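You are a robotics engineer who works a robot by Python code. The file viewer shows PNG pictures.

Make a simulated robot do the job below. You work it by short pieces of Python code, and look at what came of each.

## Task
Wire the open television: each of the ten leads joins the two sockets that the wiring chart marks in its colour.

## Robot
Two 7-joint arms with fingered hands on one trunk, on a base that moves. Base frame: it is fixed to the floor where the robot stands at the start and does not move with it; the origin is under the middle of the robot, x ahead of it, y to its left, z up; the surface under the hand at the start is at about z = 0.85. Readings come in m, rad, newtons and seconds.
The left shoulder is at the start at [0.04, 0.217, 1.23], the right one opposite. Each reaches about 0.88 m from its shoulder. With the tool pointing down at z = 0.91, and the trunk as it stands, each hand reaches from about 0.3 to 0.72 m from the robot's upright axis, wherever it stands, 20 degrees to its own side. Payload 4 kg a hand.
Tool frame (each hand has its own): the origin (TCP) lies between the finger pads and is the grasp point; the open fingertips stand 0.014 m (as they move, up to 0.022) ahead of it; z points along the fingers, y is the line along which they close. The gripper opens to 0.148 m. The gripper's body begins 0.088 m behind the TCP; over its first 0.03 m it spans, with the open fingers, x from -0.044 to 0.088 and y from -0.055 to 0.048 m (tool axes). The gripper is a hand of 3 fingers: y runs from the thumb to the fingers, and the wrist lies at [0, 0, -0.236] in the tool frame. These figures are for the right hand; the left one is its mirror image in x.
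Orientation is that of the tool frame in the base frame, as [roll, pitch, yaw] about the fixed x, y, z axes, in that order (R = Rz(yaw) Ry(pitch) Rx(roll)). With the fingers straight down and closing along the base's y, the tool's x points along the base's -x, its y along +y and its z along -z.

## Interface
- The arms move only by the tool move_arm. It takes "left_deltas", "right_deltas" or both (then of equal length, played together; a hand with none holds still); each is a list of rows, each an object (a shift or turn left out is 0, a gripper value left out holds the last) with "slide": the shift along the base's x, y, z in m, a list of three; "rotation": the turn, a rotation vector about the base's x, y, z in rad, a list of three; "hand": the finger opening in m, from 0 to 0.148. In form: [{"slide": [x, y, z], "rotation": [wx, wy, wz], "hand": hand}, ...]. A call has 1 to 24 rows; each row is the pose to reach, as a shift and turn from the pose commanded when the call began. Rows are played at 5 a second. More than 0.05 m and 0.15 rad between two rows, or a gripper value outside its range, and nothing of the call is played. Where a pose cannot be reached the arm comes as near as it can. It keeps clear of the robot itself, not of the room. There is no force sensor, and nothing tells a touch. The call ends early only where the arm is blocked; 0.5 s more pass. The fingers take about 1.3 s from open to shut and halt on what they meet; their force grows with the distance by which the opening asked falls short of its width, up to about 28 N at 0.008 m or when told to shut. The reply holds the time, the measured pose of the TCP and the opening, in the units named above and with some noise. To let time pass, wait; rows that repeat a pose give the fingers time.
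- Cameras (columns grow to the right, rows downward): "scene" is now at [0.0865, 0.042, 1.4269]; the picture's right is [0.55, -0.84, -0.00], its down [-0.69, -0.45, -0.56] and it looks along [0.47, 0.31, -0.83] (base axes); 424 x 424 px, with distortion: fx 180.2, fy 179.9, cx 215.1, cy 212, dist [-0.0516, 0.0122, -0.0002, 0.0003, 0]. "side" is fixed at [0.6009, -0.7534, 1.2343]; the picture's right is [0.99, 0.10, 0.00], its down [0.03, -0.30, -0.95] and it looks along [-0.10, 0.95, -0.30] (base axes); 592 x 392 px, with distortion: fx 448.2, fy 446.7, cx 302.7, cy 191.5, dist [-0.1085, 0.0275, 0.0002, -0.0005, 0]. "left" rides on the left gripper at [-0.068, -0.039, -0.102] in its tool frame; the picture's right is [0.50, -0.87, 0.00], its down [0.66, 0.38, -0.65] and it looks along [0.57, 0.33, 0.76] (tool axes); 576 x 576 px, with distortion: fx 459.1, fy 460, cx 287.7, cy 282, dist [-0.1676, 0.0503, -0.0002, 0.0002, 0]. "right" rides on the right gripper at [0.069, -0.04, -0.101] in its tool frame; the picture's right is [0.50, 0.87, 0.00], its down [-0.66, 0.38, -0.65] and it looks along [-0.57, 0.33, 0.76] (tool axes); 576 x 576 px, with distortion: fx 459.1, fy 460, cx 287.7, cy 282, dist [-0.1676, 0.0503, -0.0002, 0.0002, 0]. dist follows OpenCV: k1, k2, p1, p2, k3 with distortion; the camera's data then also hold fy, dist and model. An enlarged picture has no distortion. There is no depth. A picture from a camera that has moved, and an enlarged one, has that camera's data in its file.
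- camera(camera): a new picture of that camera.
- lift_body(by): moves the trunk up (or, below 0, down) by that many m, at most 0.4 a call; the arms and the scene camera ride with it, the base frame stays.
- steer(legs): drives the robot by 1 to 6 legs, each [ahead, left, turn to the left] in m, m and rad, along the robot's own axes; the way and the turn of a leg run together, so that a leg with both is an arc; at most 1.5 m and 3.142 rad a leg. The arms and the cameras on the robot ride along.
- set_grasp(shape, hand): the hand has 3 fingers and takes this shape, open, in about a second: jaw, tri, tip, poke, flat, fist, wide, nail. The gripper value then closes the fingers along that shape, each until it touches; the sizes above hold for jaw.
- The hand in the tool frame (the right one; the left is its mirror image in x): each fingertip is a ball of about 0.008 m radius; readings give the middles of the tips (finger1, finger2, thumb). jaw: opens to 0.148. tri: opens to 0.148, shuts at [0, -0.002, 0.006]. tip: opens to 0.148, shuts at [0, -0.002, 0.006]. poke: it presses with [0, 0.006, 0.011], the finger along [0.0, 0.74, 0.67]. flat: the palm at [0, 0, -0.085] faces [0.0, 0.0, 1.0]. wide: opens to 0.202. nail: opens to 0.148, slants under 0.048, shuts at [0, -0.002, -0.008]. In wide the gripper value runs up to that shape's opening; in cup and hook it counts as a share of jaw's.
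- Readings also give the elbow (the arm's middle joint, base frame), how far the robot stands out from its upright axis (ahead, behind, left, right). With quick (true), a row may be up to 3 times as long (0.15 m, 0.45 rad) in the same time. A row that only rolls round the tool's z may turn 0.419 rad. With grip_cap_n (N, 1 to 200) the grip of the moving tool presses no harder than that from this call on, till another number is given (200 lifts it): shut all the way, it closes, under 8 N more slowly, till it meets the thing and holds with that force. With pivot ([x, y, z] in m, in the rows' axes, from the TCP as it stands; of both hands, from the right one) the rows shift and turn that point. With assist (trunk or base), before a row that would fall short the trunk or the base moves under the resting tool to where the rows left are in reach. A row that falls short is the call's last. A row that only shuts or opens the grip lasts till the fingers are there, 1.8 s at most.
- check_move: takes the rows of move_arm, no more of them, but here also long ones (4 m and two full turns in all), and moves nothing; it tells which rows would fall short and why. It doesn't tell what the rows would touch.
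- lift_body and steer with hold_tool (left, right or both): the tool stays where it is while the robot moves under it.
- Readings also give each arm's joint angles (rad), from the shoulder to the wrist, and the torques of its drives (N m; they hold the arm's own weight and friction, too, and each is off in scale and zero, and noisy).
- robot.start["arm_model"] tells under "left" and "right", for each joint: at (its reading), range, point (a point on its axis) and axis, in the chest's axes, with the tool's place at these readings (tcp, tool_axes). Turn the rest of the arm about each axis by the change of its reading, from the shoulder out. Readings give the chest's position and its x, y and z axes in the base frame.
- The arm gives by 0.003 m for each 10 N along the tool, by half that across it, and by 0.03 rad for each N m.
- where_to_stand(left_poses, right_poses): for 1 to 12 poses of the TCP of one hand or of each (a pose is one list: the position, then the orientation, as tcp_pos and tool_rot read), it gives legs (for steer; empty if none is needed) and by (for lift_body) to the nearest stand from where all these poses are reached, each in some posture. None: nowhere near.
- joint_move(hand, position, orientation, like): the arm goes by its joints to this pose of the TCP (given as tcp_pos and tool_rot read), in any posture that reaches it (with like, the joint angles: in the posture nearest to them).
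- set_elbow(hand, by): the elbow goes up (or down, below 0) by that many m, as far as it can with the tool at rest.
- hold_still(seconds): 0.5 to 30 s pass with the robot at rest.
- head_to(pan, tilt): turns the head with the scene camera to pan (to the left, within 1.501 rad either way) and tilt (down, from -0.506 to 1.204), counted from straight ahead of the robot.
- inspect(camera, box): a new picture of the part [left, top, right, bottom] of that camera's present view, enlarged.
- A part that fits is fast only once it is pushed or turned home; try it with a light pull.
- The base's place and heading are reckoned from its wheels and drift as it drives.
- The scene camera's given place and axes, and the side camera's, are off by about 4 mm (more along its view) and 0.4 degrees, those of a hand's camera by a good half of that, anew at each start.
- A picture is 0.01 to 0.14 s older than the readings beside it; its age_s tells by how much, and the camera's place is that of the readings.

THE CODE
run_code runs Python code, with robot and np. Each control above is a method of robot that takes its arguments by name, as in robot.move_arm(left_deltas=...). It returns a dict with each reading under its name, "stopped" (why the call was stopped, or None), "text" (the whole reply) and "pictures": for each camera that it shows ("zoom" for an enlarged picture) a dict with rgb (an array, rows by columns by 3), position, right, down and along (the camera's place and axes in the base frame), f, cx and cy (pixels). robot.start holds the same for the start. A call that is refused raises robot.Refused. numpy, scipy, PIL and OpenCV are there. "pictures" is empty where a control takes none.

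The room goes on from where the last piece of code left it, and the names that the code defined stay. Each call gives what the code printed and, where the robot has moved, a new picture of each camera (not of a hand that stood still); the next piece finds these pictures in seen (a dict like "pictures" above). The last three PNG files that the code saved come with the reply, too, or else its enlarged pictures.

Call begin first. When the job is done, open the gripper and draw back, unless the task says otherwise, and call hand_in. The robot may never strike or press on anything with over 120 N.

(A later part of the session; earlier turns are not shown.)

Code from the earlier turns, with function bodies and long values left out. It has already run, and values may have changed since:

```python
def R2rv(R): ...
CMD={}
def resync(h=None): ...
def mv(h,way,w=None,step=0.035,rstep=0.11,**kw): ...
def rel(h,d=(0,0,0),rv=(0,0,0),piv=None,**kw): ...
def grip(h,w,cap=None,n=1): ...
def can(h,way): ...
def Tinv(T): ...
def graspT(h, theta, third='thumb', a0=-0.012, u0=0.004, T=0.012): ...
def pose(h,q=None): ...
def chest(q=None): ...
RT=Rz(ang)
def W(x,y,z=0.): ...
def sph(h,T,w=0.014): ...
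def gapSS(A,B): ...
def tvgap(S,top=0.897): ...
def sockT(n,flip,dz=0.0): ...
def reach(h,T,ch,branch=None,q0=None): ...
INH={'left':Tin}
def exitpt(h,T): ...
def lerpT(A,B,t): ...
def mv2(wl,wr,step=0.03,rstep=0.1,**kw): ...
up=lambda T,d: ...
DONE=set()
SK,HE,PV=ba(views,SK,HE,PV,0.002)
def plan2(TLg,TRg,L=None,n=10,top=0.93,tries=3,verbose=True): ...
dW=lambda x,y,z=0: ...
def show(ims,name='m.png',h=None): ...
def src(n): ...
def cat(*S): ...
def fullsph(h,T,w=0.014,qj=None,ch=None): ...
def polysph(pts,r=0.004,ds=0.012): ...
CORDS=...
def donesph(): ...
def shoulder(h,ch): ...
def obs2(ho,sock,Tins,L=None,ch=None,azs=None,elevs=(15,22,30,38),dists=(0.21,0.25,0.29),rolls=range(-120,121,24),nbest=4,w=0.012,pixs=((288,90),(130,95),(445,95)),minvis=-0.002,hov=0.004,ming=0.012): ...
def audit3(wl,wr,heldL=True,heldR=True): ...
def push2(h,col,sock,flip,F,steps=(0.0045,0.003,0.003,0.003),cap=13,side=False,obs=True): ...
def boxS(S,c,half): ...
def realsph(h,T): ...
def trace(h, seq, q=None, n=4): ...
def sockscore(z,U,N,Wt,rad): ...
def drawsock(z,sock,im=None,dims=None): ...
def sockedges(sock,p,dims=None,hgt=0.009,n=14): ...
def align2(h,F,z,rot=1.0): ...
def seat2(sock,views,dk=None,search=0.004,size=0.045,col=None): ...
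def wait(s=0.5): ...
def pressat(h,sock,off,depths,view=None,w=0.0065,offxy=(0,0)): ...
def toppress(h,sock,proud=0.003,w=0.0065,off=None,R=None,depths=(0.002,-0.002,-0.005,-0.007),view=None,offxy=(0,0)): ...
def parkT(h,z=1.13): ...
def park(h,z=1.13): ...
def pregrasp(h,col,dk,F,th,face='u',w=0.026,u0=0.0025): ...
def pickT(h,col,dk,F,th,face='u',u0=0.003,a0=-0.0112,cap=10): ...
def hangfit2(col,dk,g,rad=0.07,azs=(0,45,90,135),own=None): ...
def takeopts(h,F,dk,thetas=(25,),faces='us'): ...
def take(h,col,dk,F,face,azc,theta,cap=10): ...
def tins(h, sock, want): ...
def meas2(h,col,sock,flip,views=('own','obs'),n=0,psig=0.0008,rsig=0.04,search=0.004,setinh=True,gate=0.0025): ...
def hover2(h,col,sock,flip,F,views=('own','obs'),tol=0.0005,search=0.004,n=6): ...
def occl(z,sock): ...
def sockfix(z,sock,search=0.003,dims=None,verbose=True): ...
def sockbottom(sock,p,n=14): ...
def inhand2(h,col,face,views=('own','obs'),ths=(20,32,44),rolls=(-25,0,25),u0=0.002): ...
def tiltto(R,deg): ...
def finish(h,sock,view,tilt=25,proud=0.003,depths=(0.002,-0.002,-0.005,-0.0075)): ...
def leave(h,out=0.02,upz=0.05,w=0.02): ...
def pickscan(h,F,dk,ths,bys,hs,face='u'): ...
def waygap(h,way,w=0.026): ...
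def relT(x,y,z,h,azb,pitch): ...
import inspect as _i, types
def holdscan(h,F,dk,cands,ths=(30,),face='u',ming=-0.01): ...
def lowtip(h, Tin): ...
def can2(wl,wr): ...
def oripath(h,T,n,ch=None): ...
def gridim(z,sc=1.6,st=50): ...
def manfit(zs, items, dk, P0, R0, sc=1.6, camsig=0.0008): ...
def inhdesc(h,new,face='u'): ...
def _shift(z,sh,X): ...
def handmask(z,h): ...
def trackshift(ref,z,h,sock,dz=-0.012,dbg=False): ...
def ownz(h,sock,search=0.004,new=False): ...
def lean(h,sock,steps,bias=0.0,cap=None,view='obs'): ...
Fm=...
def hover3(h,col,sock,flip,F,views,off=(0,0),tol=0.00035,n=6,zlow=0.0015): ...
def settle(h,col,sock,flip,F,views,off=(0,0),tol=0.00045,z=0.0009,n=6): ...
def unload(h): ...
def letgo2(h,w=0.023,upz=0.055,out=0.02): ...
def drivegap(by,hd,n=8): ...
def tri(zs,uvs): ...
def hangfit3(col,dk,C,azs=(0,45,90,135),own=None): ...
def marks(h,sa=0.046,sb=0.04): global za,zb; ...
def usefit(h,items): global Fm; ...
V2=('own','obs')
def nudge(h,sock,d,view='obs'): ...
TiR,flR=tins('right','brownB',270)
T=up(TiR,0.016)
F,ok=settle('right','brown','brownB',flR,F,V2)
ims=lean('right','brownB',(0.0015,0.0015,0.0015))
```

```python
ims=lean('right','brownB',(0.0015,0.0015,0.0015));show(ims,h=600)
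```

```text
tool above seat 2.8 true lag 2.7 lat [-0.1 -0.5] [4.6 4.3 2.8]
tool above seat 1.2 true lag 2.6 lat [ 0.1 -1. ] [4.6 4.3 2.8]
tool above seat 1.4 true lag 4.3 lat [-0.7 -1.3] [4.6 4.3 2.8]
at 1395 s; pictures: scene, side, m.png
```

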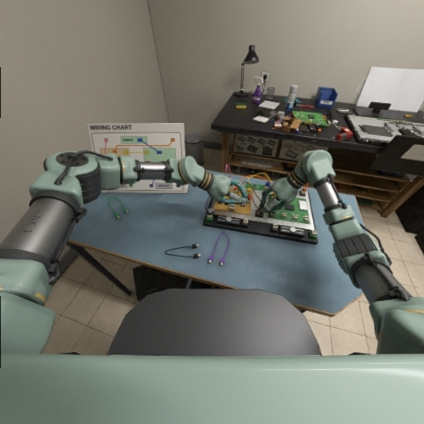

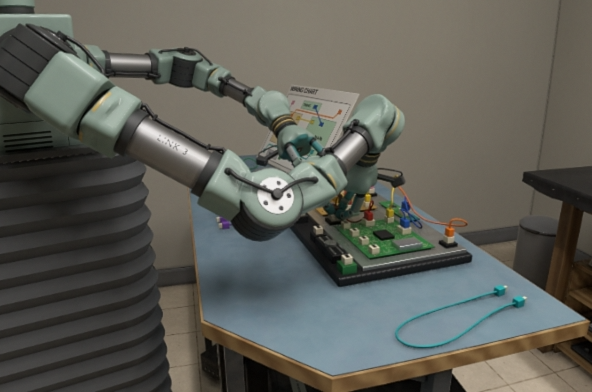

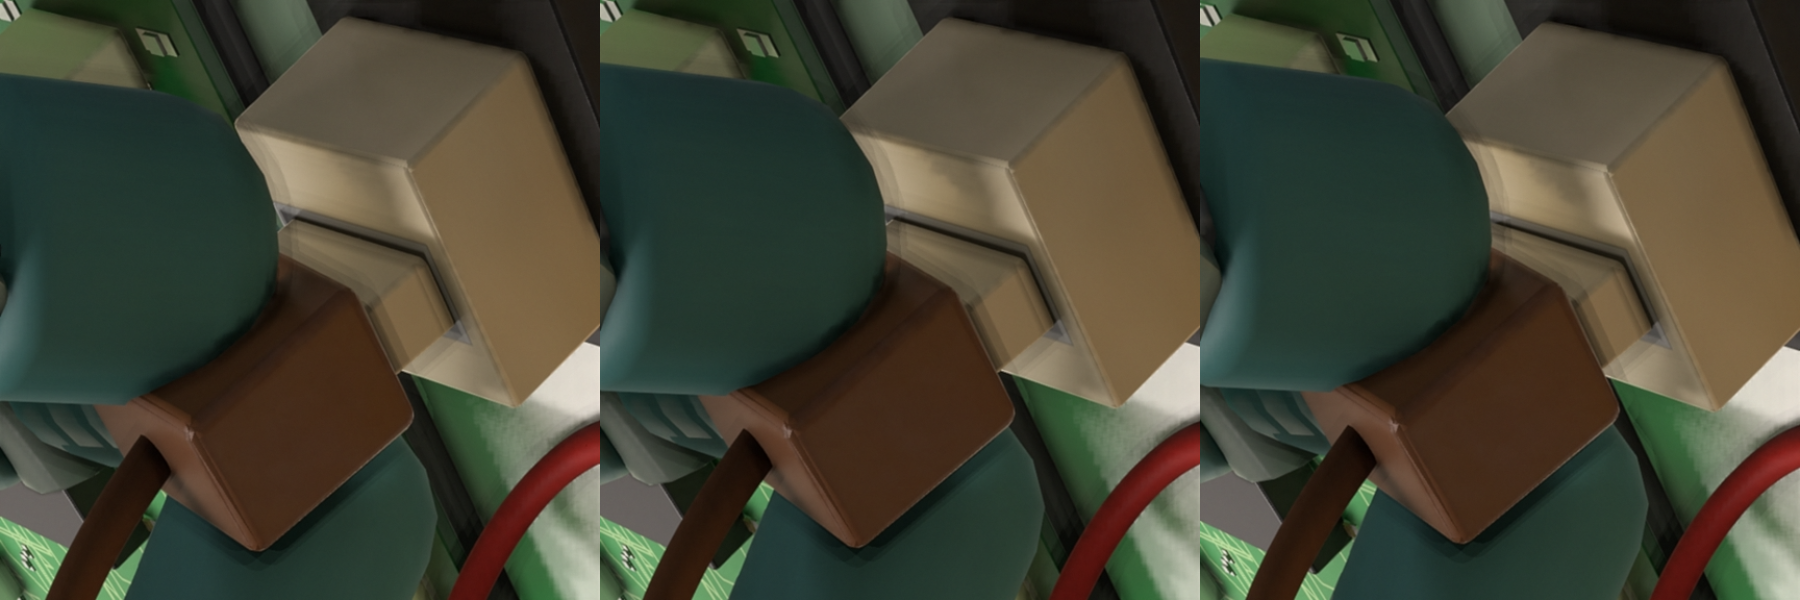

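```python
s_=_i.getsource(pressat).replace("mv(h,[(at(d)+d0,R)],verbose=False)","mv(h,[(at(d)+d0,R)],verbose=False,blend=0)");exec(s_)
def openrise(h,w=0.022,dz=0.018):
    unload(h);print('left over lag',((pose(h)[0]-CMD[h][0])*1000).round(1));grip(h,w,cap=6);wait(1.0)
    rel(h,(0,0,dz),step=0.005,verbose=False);wait(0.5)
openrise('right',dz=0.02)
S=seat2('brownB',['left','right']);show(S['ims'],h=600)
```

```text
left over lag [-0.2 -0.1  1.9]
seat brownB [-0.5 -0.2  3.9] tilt [6.6 0.  2.1] inl 109/130 [[-0.5, 1.2], [0.0, -1.5]]
at 1401 s; pictures: scene, right, side, m.png
```

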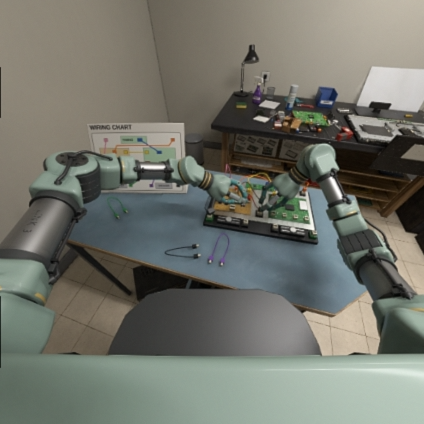

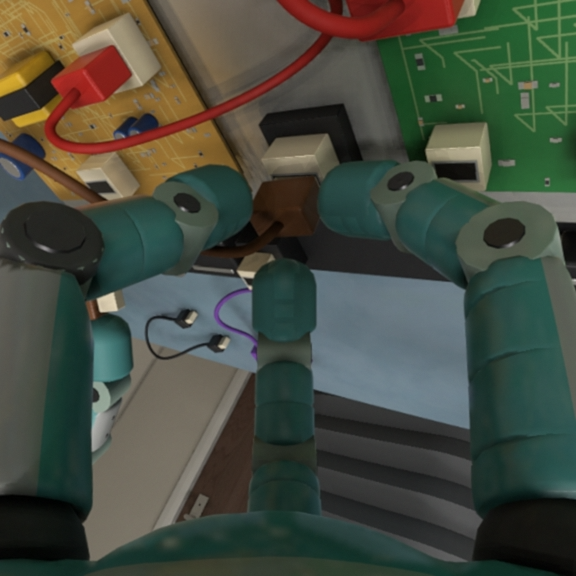

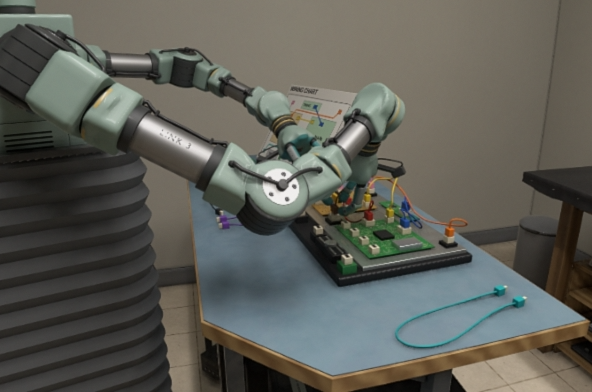

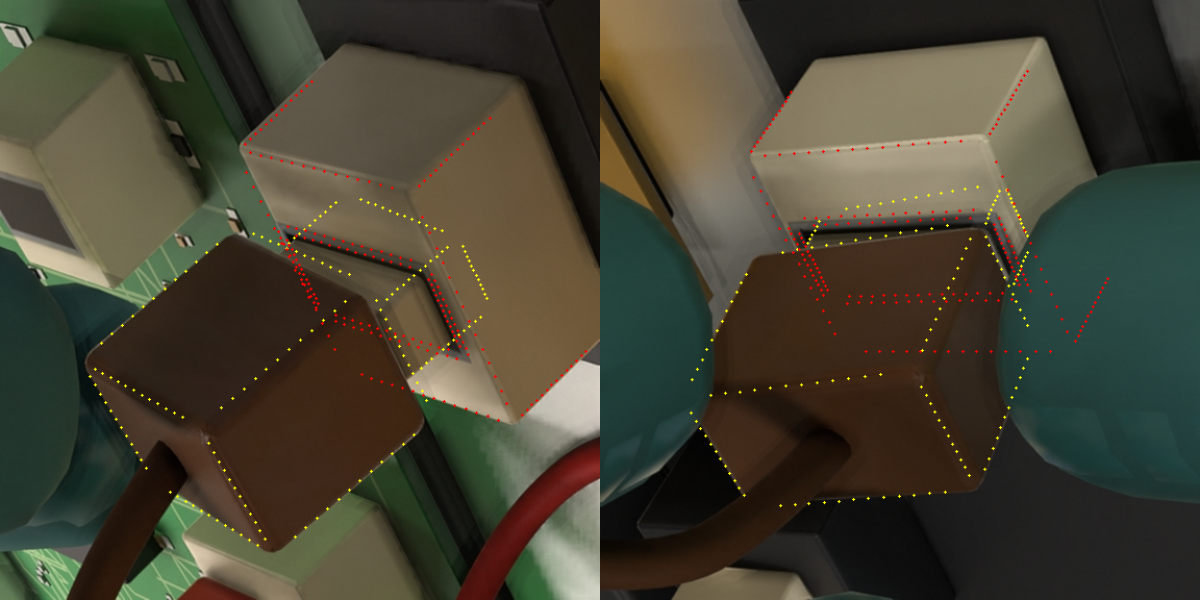

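```python
R=tiltto(CMD['right'][1],14);Tt=(SK['brownB']+[0,0,0.034],R)
print(can('right',[Tt,(SK['brownB']+[0,0,0.018],R)]),gapSS(fullsph('right',Tt,0.022),fullsph('left',CMD['left'])),{k:round(gapSS(sph('right',Tt,0.022),v),3) for k,v in CORDS.items()})
ims=toppress('right','brownB',proud=0.005,R=R,view='left',depths=(0.004,0.001,-0.002,-0.0045));show(ims,h=480)
```

```text
(True, 'every row is in reach') 0.04160786107621347 {'yellow': np.float64(0.054), 'blue': np.float64(0.081), 'pink': np.float64(0.144), 'orange': np.float64(0.11), 'red': np.float64(0.018)}
tilt 14 off 1.4
cmd 4.0 at 5.2 lat [-1.2 -1.7]
cmd 1.0 at 4.1 lat [-1.7 -0.5]
right at [0.5802 0.1477 0.9285] err mm [-0.5  1.2  6. ] deg [ 0.5 -0.2 -0.2] w 0.0063
cmd -2.0 at 1.3 lat [-0.8  0.1]
cmd -4.5 at -3.0 lat [-2.7  0.3]
at 1418 s; pictures: scene, right, side, m.png
```

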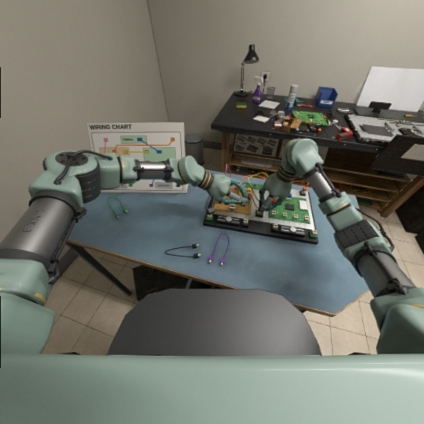

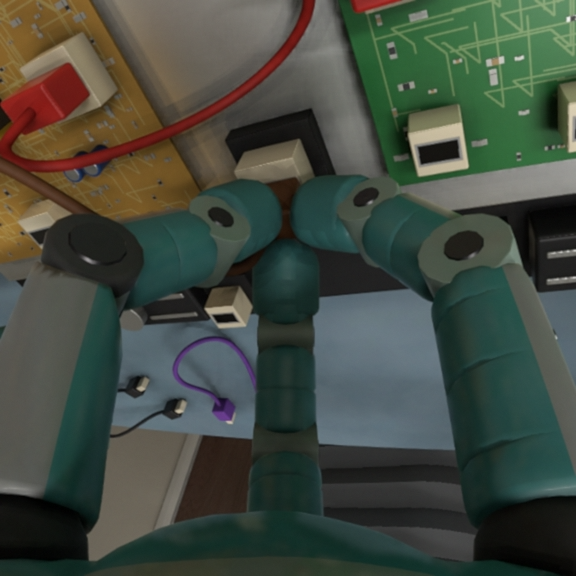

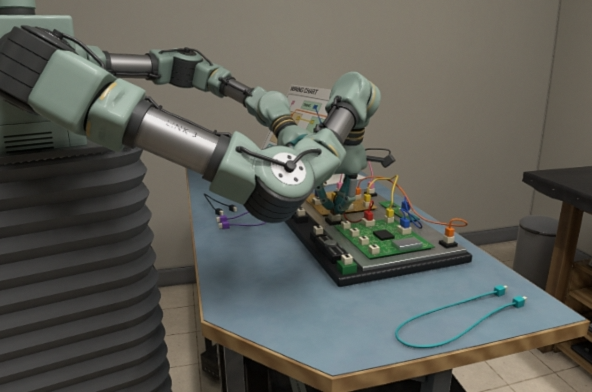

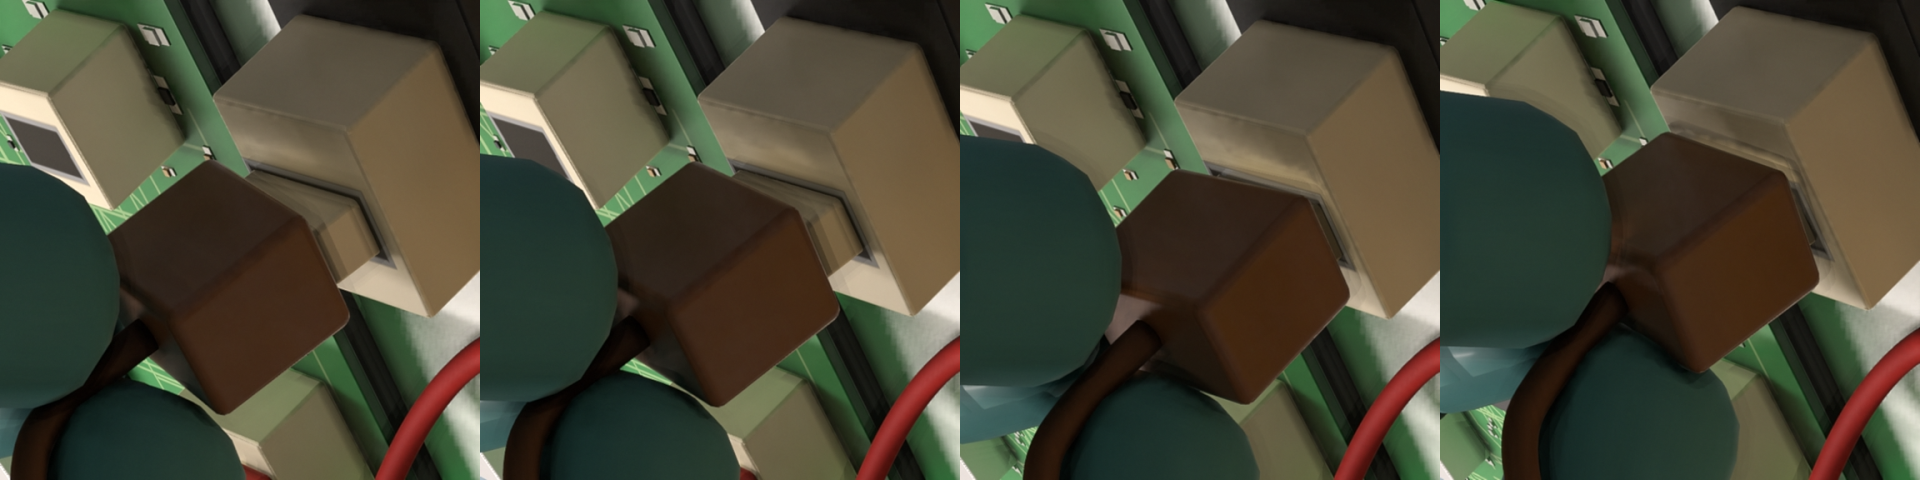

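```python
a=nudge('right','brownB',(0.001,0.0007,-0.002))
unload('right');leave('right',out=0.01,upz=0.03);DONE.add('brownB')
S=seat2('brownB',['left','right']);show([a]+S['ims'],h=600)
```

```text
tool above seat 14.2 true lag 3.9 lat [-1.8  0.4]
seat brownB [-0.4  0.   0.4] tilt [ 0.4 -2.8 -0.7] inl 114/146 [[-0.8, 0.9], [-1.0, 0.7]]
at 1424 s; pictures: scene, right, side, m.png
```

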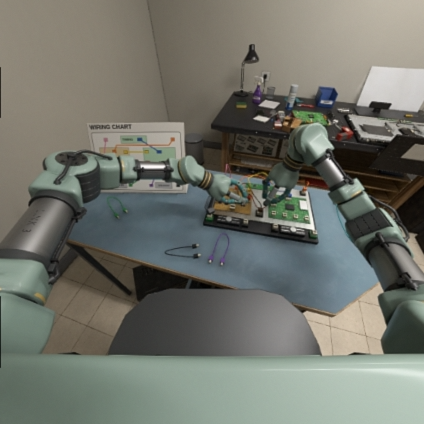

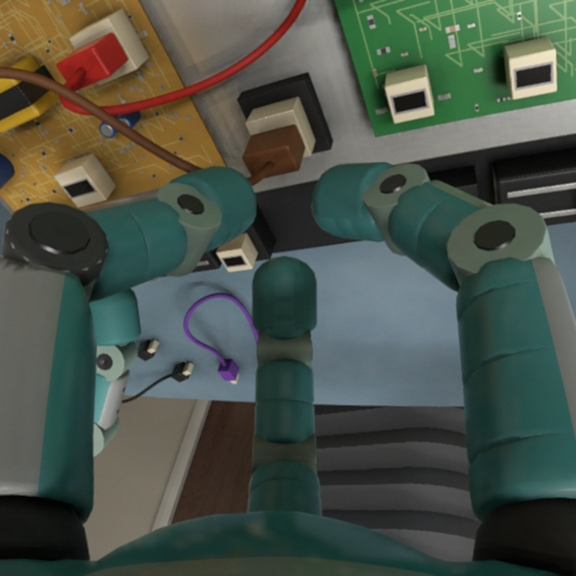

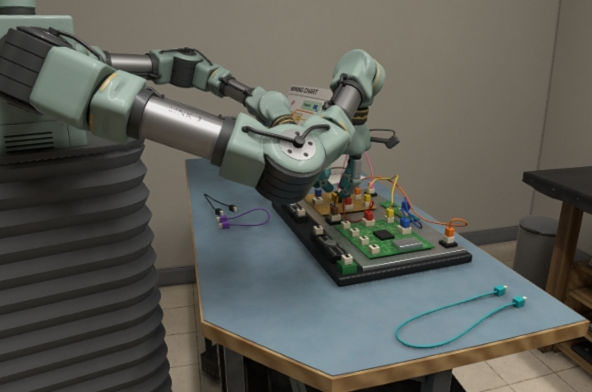

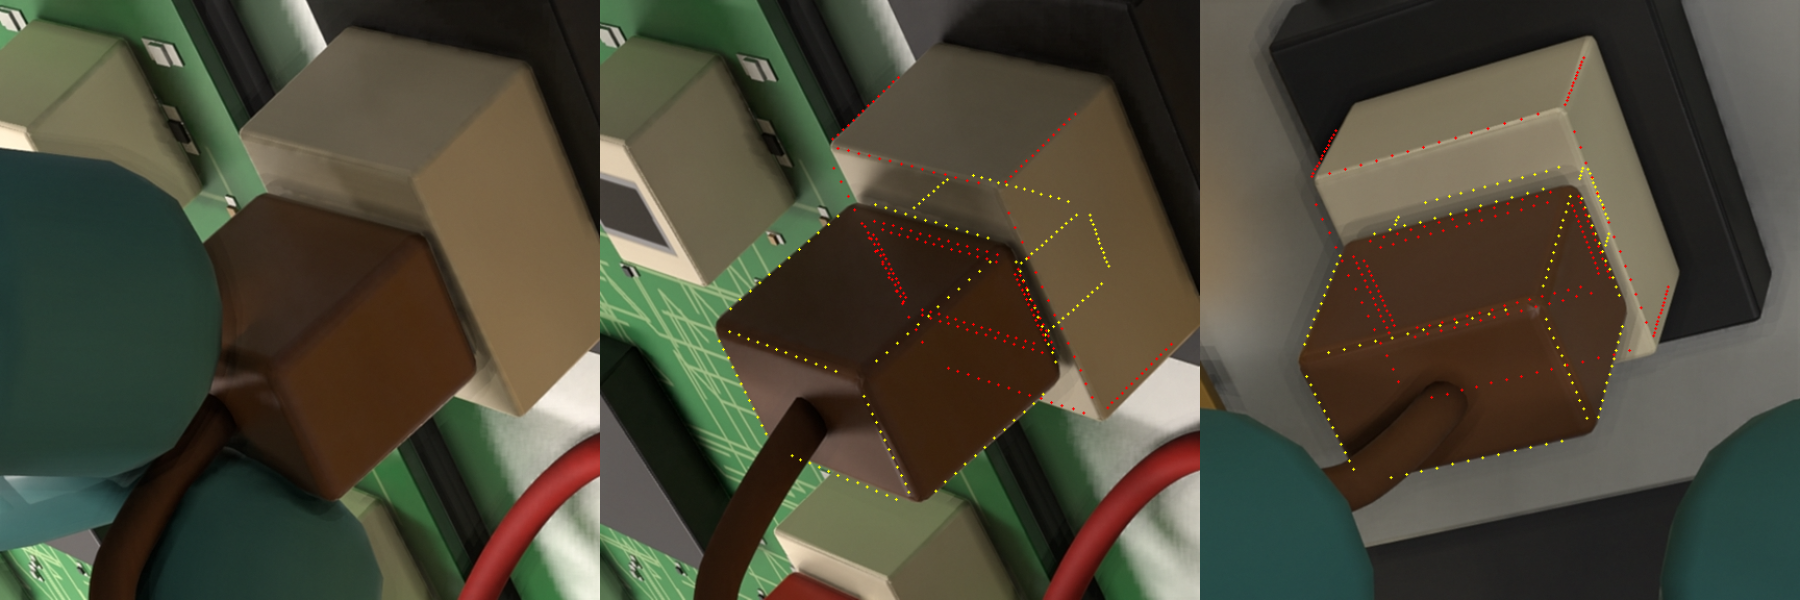

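```python
T=(CMD['right'][0]+dW(-0.07,-0.08,0.07),CMD['right'][1]);ok=can('right',[T]);print(ok)
if ok[0]:mv('right',[T])
grip('right',0.012)
INH['left']=Tinv(graspT('left',32,'f1',-0.0112,0.001,0.0118))
TiL,flL=tins('left','brownA',90);print(reach('left',TiL,chest()))
T1=(W(0.585,-0.005,0.985),TiL[1]);way=[lerpT(up(CMD['left'],0.01),T1,t) for t in (0.05,0.25,0.5,0.75,1)]
print(can('left',way),[round(np.linalg.norm(exitpt('left',T)-SK['brownB']-[0,0,0.03]),3) for T in way],[round(tvgap(sph('left',T),0.9),3) for T in way],[round(gapSS(fullsph('left',T),cat(*CORDS.values())),3) for T in way]);waygap('left',way,0.012)
CORDS['brown']=polysph([(.589,-.10,.915),(.589,-.097,.95),(.59,-.07,.965),(.59,-.045,.93),(.59,-.02,.96),(.592,0.0,.95)],r=0.02)
O=obs2('right','brownA',TiL,azs=(200,210,220,230),elevs=(16,20),dists=(0.22,0.25),nbest=5)
```

```text
(True, 'every row is in reach')
right at [0.5532 0.0367 1.0364] err mm [-2.3 -0.8  2.9] deg [ 0.   0.  -0.2] w 0.0201
left brownA flip 1 z [-0.   -0.53 -0.85] cords {} plugs 0.052
(np.float64(0.5060976549198), array([ 1.4828,  0.1047, -1.8323,  0.8572, -1.2574,  1.249 , -0.5345]))
(True, 'every row is in reach') [np.float64(0.118), np.float64(0.119), np.float64(0.12), np.float64(0.12), np.float64(0.121)] [np.float64(0.045), np.float64(0.052), np.float64(0.06), np.float64(0.061), np.float64(0.065)] [np.float64(0.053), np.float64(0.048), np.float64(0.056), np.float64(0.058), np.float64(0.049)]
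chart 0.142 table 0.107 other 0.145 [ 1.62  0.11 -1.82  0.97 -1.24  1.28 -0.4 ]
374 candidates
sc -0.60 az 200 el 20 D 0.22 roll -96 vis 9.1 gap 0.040 cord 0.071 need 0.000 (288, 90) [0.486 0.02  0.926] [ 0.5  0.2 -1.2  2.1  0.  -2.2 -0.9]
sc -0.58 az 200 el 20 D 0.22 roll -72 vis 9.1 gap 0.031 cord 0.062 need 0.000 (288, 90) [0.493 0.02  0.944] [ 0.5  0.1 -1.1  2.1  0.3 -2.3 -0.6]
sc -0.45 az 220 el 20 D 0.22 roll 24 vis 11.0 gap 0.050 cord 0.013 need 0.000 (288, 90) [ 0.542 -0.055  0.97 ] [ 0.6  0.6 -0.6  2.2  1.2 -1.5  0.1]
sc -0.40 az 210 el 20 D 0.22 roll -96 vis 10.1 gap 0.044 cord 0.069 need 0.000 (288, 90) [0.486 0.002 0.926] [ 0.3  0.3 -1.   2.2 -0.1 -1.7 -1.4]
sc -0.31 az 210 el 20 D 0.22 roll -72 vis 10.1 gap 0.036 cord 0.061 need 0.000 (288, 90) [0.492 0.003 0.944] [ 0.4  0.2 -0.9  2.3  0.2 -2.  -1. ]
at 1427 s; pictures: scene, right, side
```

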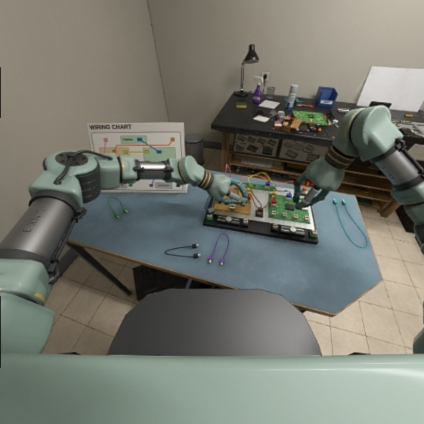

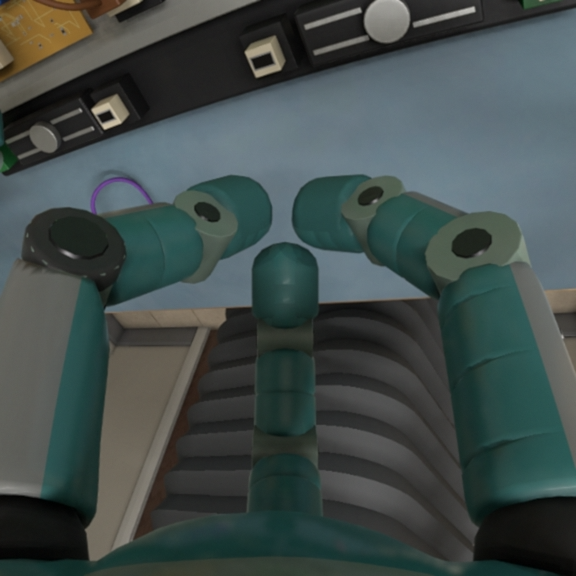

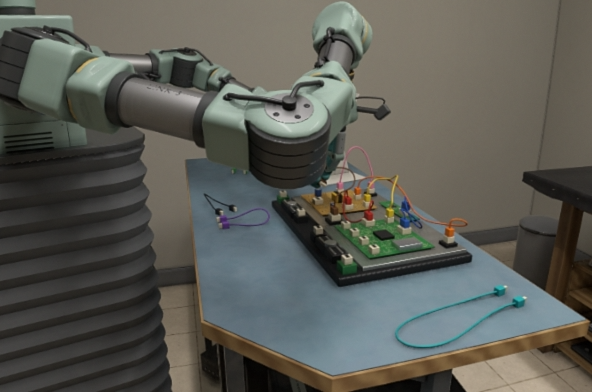

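```python
mv('left',way,step=0.015,rstep=0.07);wait(0.5)
mv('left',[up(TiL,0.035)],step=0.015)
O=obs2('right','brownA',TiL,azs=(215,225,235),elevs=(17,21),dists=(0.23,0.26),nbest=6)
for o in O:
    W2=plan2(CMD['left'],o)
    if W2 and audit3(*W2,heldR=False)>0.015:break
```

```text
left at [0.5343 0.239  0.9849] err mm [ 0.6 -0.7 -0.1] deg [-0.1  0.1  0.2] w 0.0136
left at [0.5266 0.2656 0.9425] err mm [-2.  -0.  -1.3] deg [-0.   0.1  0.2] w 0.0136
297 candidates
sc -0.53 az 225 el 21 D 0.23 roll 24 vis 11.3 gap 0.060 cord 0.012 need 0.000 (288, 90) [ 0.542 -0.065  0.975] [ 0.6  0.7 -0.6  2.1  1.3 -1.4  0. ]
sc -0.40 az 215 el 21 D 0.23 roll 72 vis 10.3 gap 0.073 cord 0.009 need 0.000 (288, 90) [ 0.536 -0.082  0.949] [ 0.4  0.9 -0.7  2.1  1.  -0.8  0.8]
sc -0.34 az 235 el 21 D 0.23 roll -24 vis 12.2 gap 0.046 cord 0.024 need 0.000 (288, 90) [ 0.526 -0.051  0.975] [ 0.5  0.5 -0.5  2.3  1.2 -1.7 -0.8]
sc -0.33 az 225 el 21 D 0.23 roll 0 vis 11.3 gap 0.047 cord 0.025 need 0.000 (288, 90) [ 0.53  -0.051  0.979] [ 0.6  0.6 -0.6  2.2  1.2 -1.7 -0.2]
sc -0.33 az 215 el 21 D 0.23 roll 48 vis 10.3 gap 0.064 cord 0.013 need 0.000 (288, 90) [ 0.536 -0.07   0.965] [ 0.5  0.7 -0.6  2.2  1.1 -1.2  0.5]
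sc -0.26 az 215 el 21 D 0.23 roll -120 vis 10.3 gap 0.064 cord 0.079 need 0.000 (288, 90) [ 0.478 -0.021  0.915] [ 0.1  0.3 -0.8  2.2 -0.3 -1.2 -2. ]
plan2 cost 0.12 hh 0.066 cord 0.266 tv 0.014 True
full gap 0.059 (start 0.192) min|j6| 1.23 cords -0.022 chart 0.126 [ 1.6  0.1 -1.8  0.9 -1.2  1.3 -0.5] [ 0.6  0.7 -0.6  2.1  1.3 -1.4  0. ]
at 1436 s; pictures: scene, left, side
```

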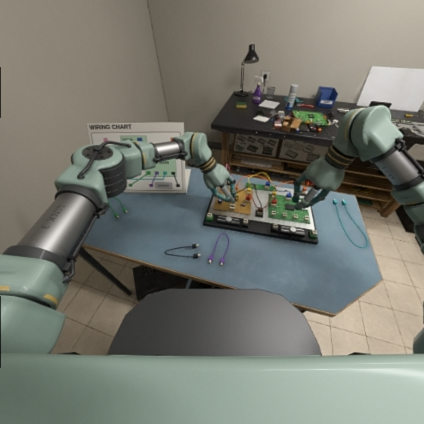

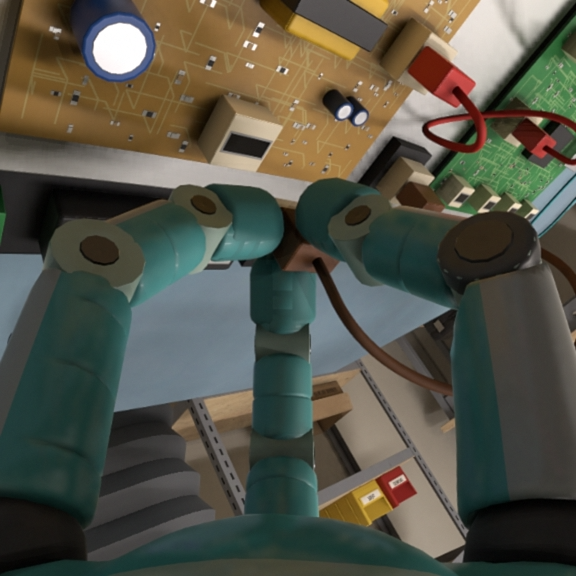

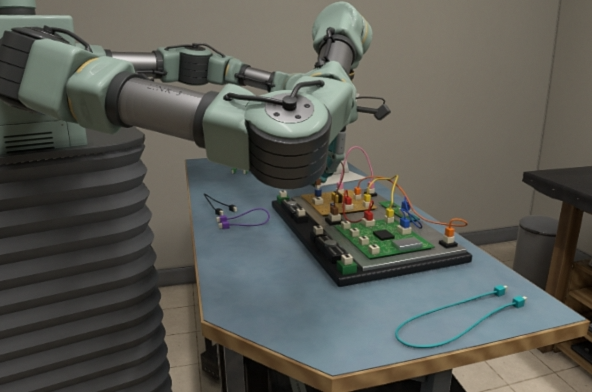

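```python
mv2(*W2);wait(0.5);mv('left',[up(TiL,0.026)],step=0.01);wait(0.6);marks('left')
```

```text
left at [0.5277 0.2662 0.9431] err mm [-0.5  0.6 -0.5] deg [ 0.   0.1 -0.4] w 0.0136
right at [0.5202 0.1678 0.9745] err mm [ 0.   0.5 -0.6] deg [ 0.1 -0.  -0.1] w 0.0124
left at [0.5296 0.263  0.9353] err mm [ 1.1 -2.6  0.5] deg [ 0.   0.1 -0.3] w 0.0136
[ -6.9   4.3   4.5  11.2   6.3   4.6  -0.8 -14.1   5.4] 0.0136
at 1445 s; pictures: scene, right, left, side, a.png, b.png
```

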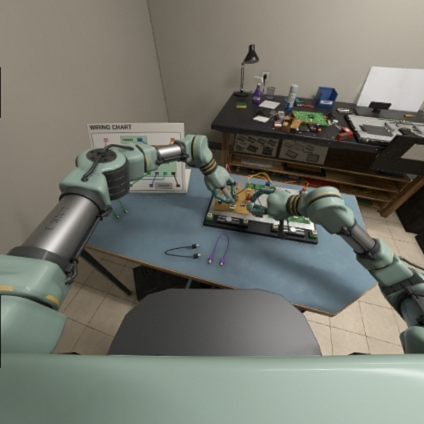

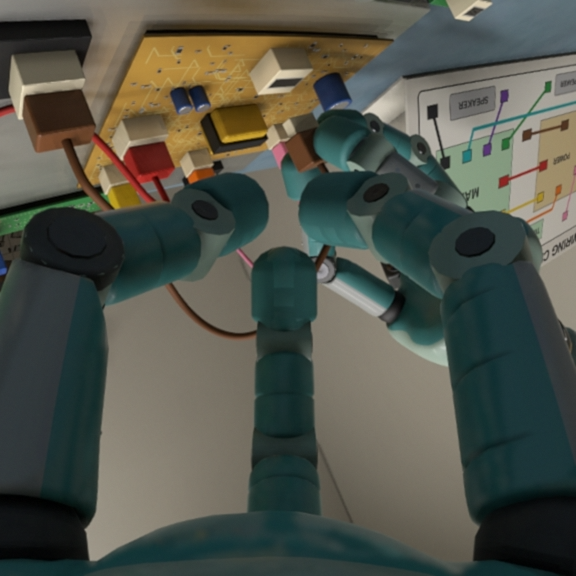

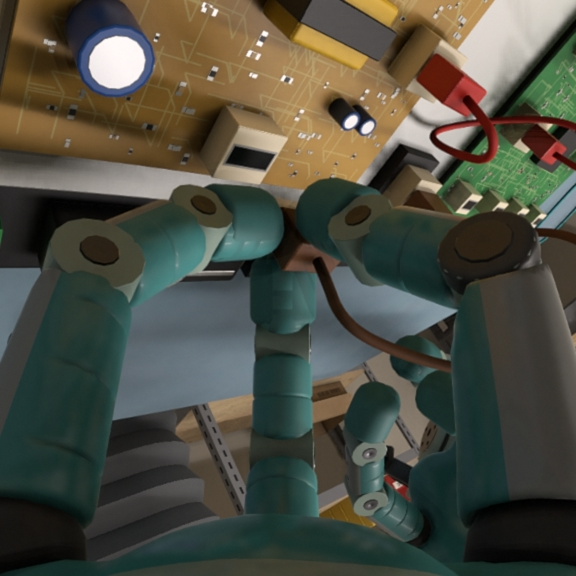

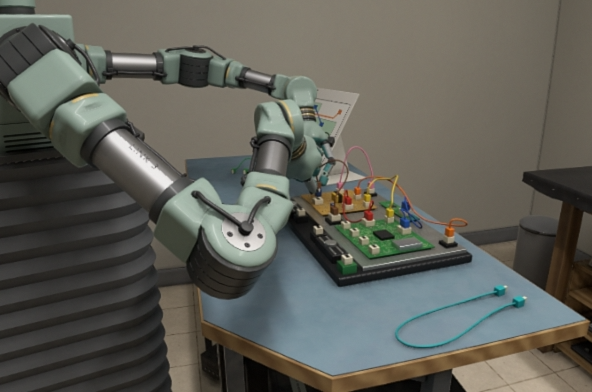

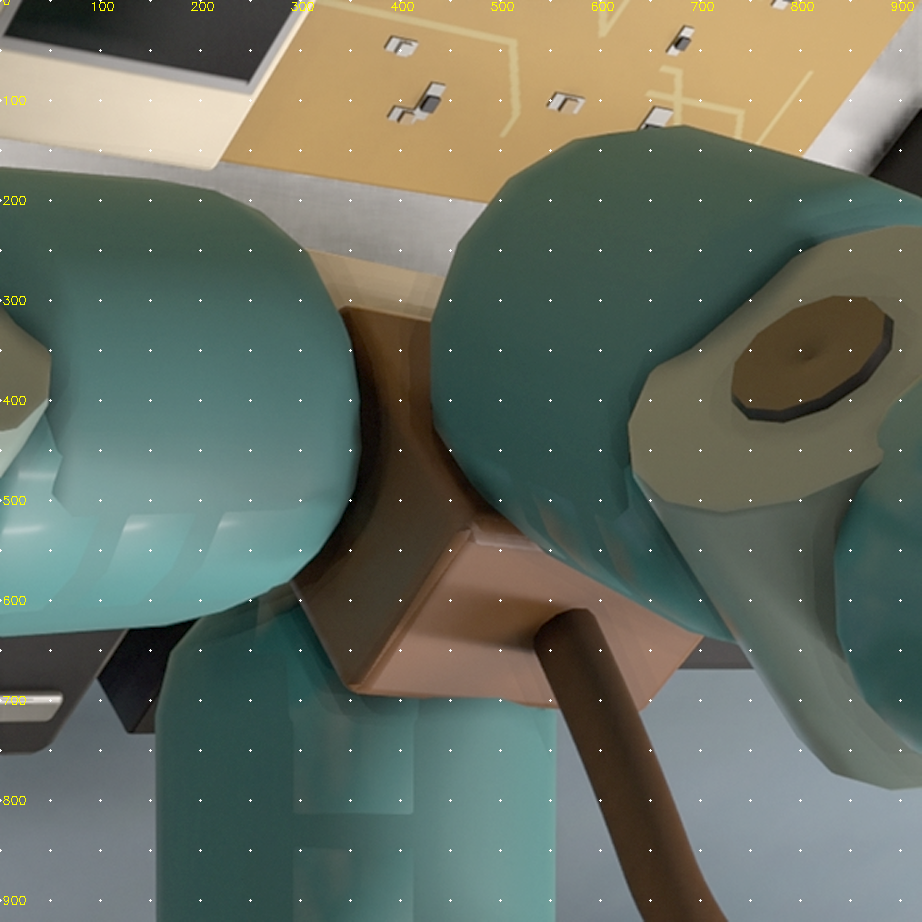

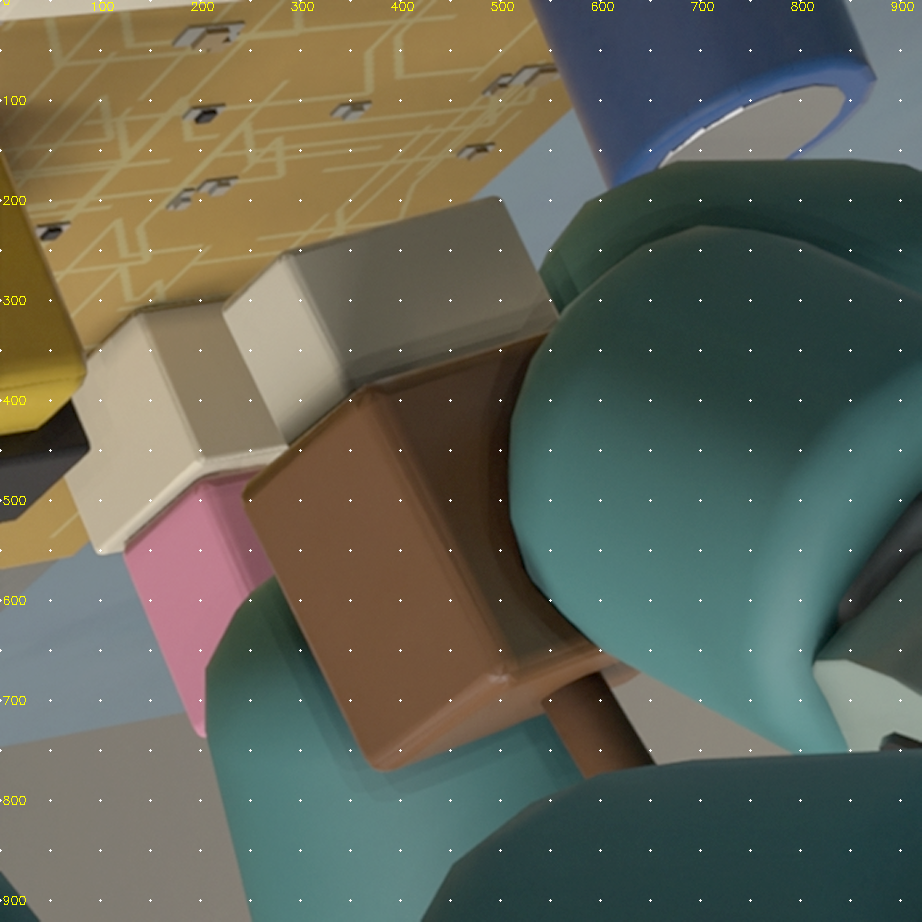

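```python
usefit('left',[[('b-++',(472,530)),('b-+-',(350,692)),('b*+-',(292,583)),('b-*-',(450,699)),('b-*-',(550,707)),('b--*',(700,636)),('b--*',(645,707)),('b+*+',(345,307)),('b+*+',(428,321)),('t+*+',(310,249)),('t+*+',(440,274))],[('t+--',(288,253)),('t++-',(498,196)),('t+-+',(222,312)),('b+--',(362,390)),('b+-+',(241,497)),('b---',(503,676)),('b--+',(378,773)),('b+*-',(545,335)),('b-*+',(540,714))]])
```

```text
res mm [[-0.1, -0.0], [0.1, 0.2], [-0.1], [0.1], [0.0], [-0.0], [0.1], [-0.1], [-0.1], [-0.0], [-0.0], [-0.3, 0.1], [0.3, 0.0], [-0.1, 0.1], [0.2, -0.2], [-0.0, -0.1], [0.2, 0.2], [-0.1, 0.0], [0.1], [0.1]] off [[-1.2, -2.1, -1.5], [1.5, 2.1, -0.4]]
vs nominal30: dP(a,u,s) [-0.9  2.7  0.6] dR [-1.   0.2 -3.4] theta 27
[[-4.0, 15.4, -0.6], [-10.5, 2.4, -11.6], [-9.8, 1.8, 12.1]]
None
# lib2
None
at 1445 s; pictures: none, as the robot has not moved
```

```python
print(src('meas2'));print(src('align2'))
TiL,flL=tins('left','brownA',90)
print(can2('left',[up(TiL,0.018)]) if False else '')
V2=('own','obs')
mv('left',[up(TiL,0.022),up(TiL,0.018)],step=0.006,rstep=0.04,verbose=False);wait(0.8)
F=meas2('left','brown','brownA',flL,V2,new=True,gate=0.004,psig=0.001,rsig=0.02)
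```

```text
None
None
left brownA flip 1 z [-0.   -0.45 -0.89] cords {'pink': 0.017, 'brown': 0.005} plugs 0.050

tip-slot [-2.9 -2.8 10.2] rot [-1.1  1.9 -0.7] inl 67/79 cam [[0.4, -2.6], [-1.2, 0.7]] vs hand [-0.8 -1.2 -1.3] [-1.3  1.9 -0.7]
at 1447 s; pictures: scene, left, side, 2796_zoom.png, 2797_zoom.png, 2798_zoom.png
```

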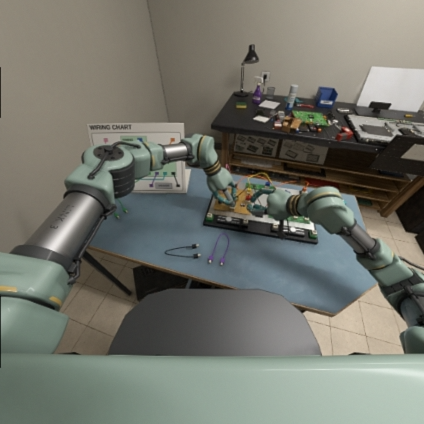

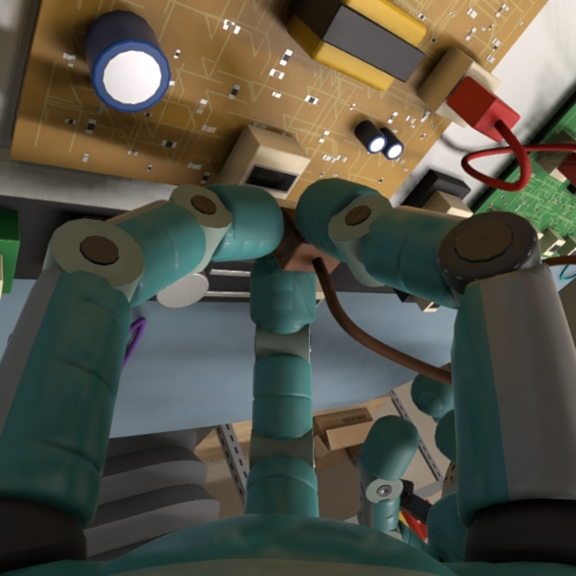

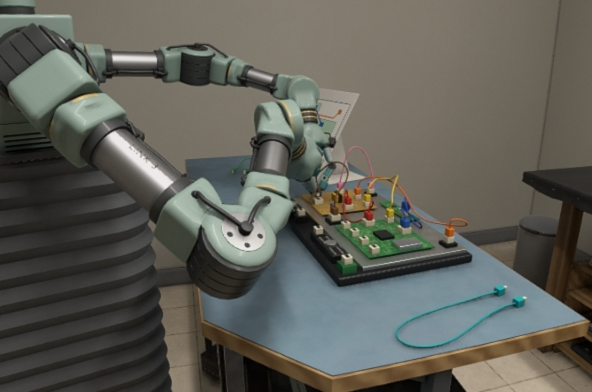

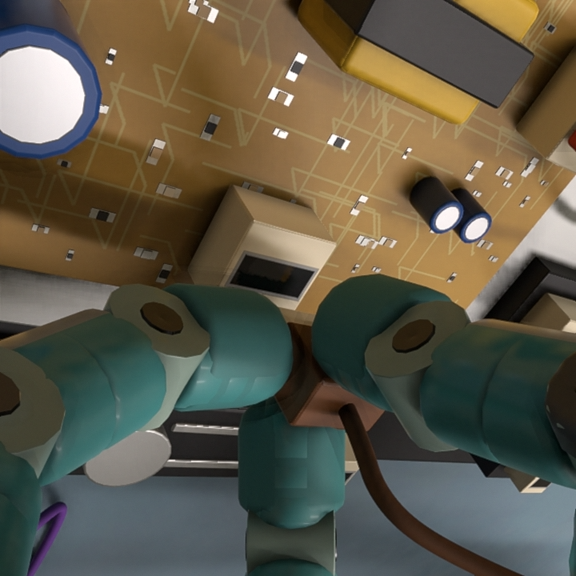

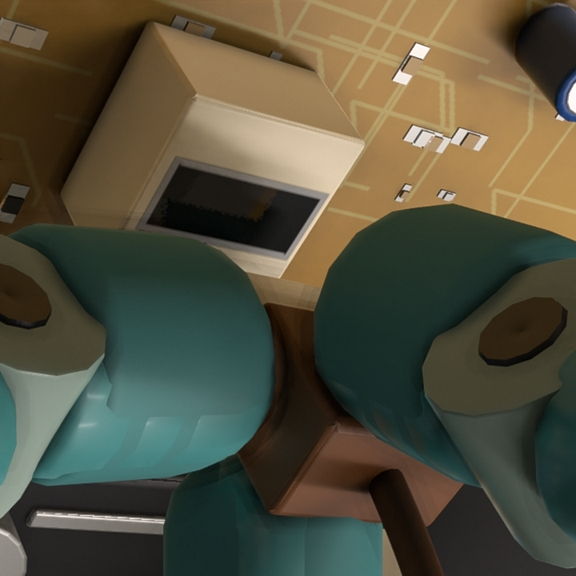

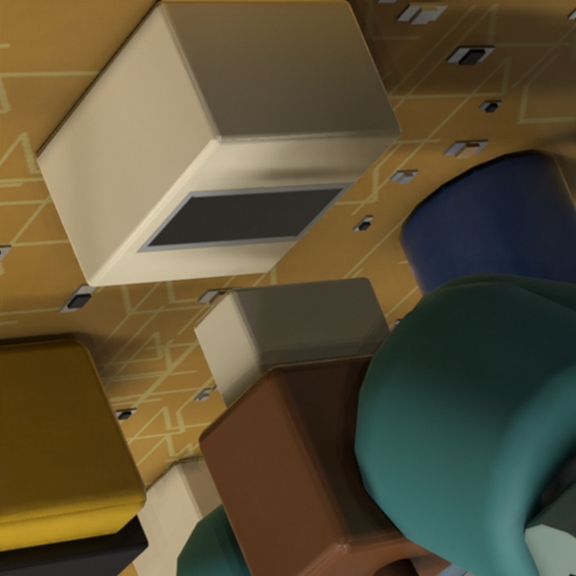

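```python
F=hover3('left','brown','brownA',flL,F,V2)
print(F['ok'])
show(F['ims'])
```

```text
track n 87 [-0.7 -1.9] edge fix [ 0.1 -0.9] sc 16/34 tip-slot [-0.4 -0.2  5.1] rot [ 0.2  0.3 -0.2] inl 97/124 cam [[-0.7, -1.9], [-1.0, 0.7]] vs hand [-0.1  0.1 -0.1] [ 0.5 -0.3 -0.1]
   track n 55 [-0.  -1.8] edge fix [-0.1 -0.1] sc 10/34 tip-slot [ 0.3 -0.4  1.6] rot [ 0.   0.2 -0.1] inl 96/124 cam [[-0.0, -1.8], [-1.0, 0.6]] vs hand [0.7 0.8 1.1] [-0.4 -0.1  0.1]
   track n 61 [ 0.1 -1.8] edge fix [0.3 0. ] sc 9/34 tip-slot [-0.1  0.3  1. ] rot [ 0.1  0.1 -0.1] inl 100/125 cam [[0.1, -1.8], [-1.0, 0.7]] vs hand [-0.8 -1.1 -1.2] [ 0.2 -0.   0.1]
True
at 1450 s; pictures: scene, left, side, m.png
```

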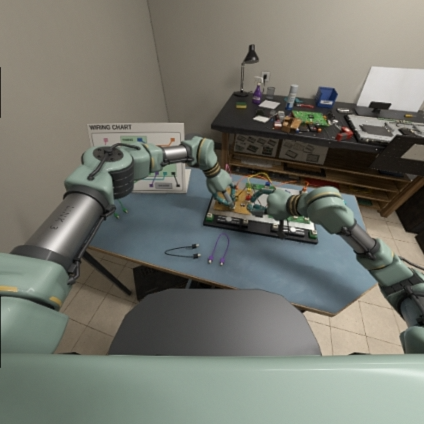

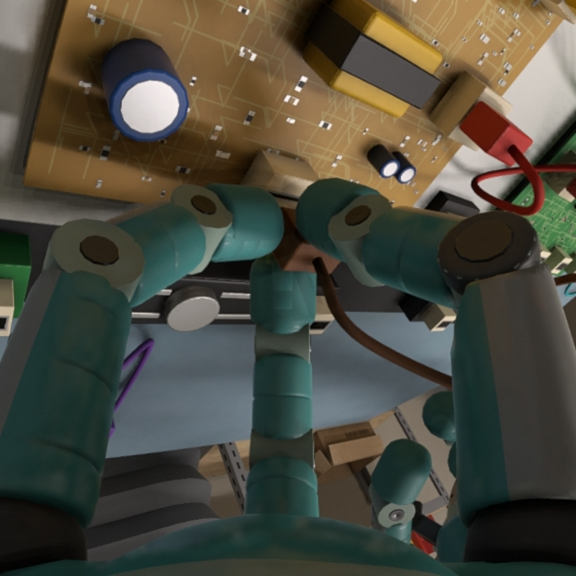

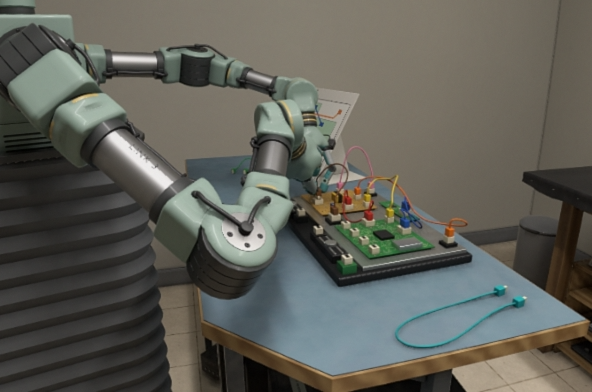

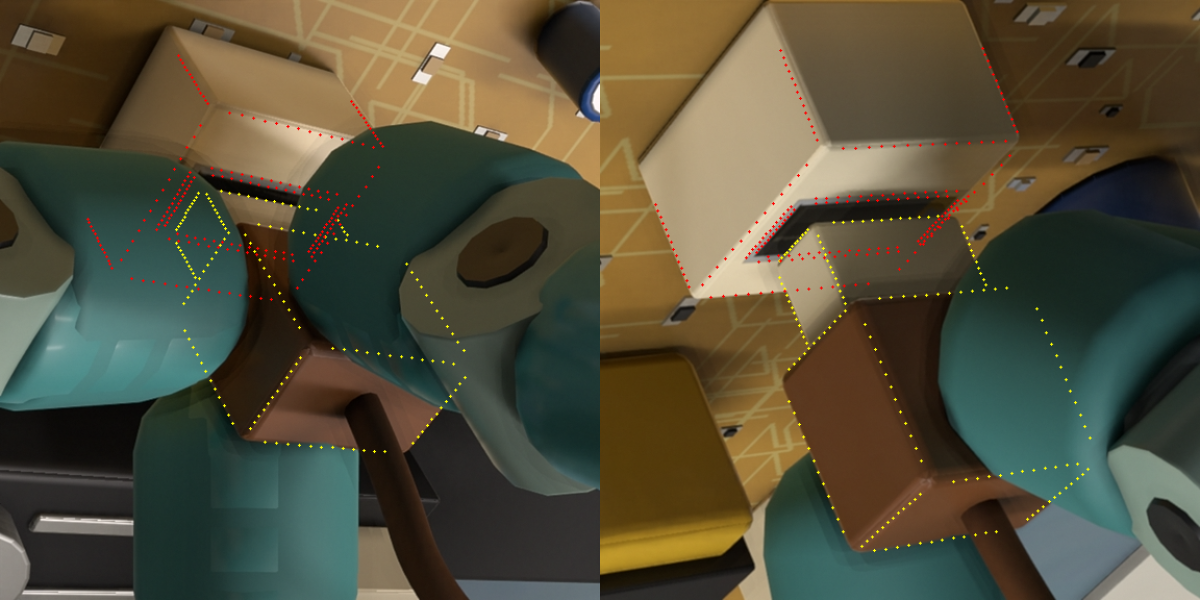

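```python
resync('left')
ims=lean('left','brownA',(0.0015,0.0015,0.0015))
show(ims)
```

```text
tool above seat 5.7 true lag -0.2 lat [-1.4 -0.2] [-6.9  4.3  4.5]
tool above seat 5.0 true lag 0.6 lat [ 0.7 -0.2] [-6.9  4.3  4.5]
tool above seat 4.6 true lag 1.7 lat [ 1.1 -0.1] [-6.9  4.3  4.5]
at 1453 s; pictures: scene, left, side, m.png
```

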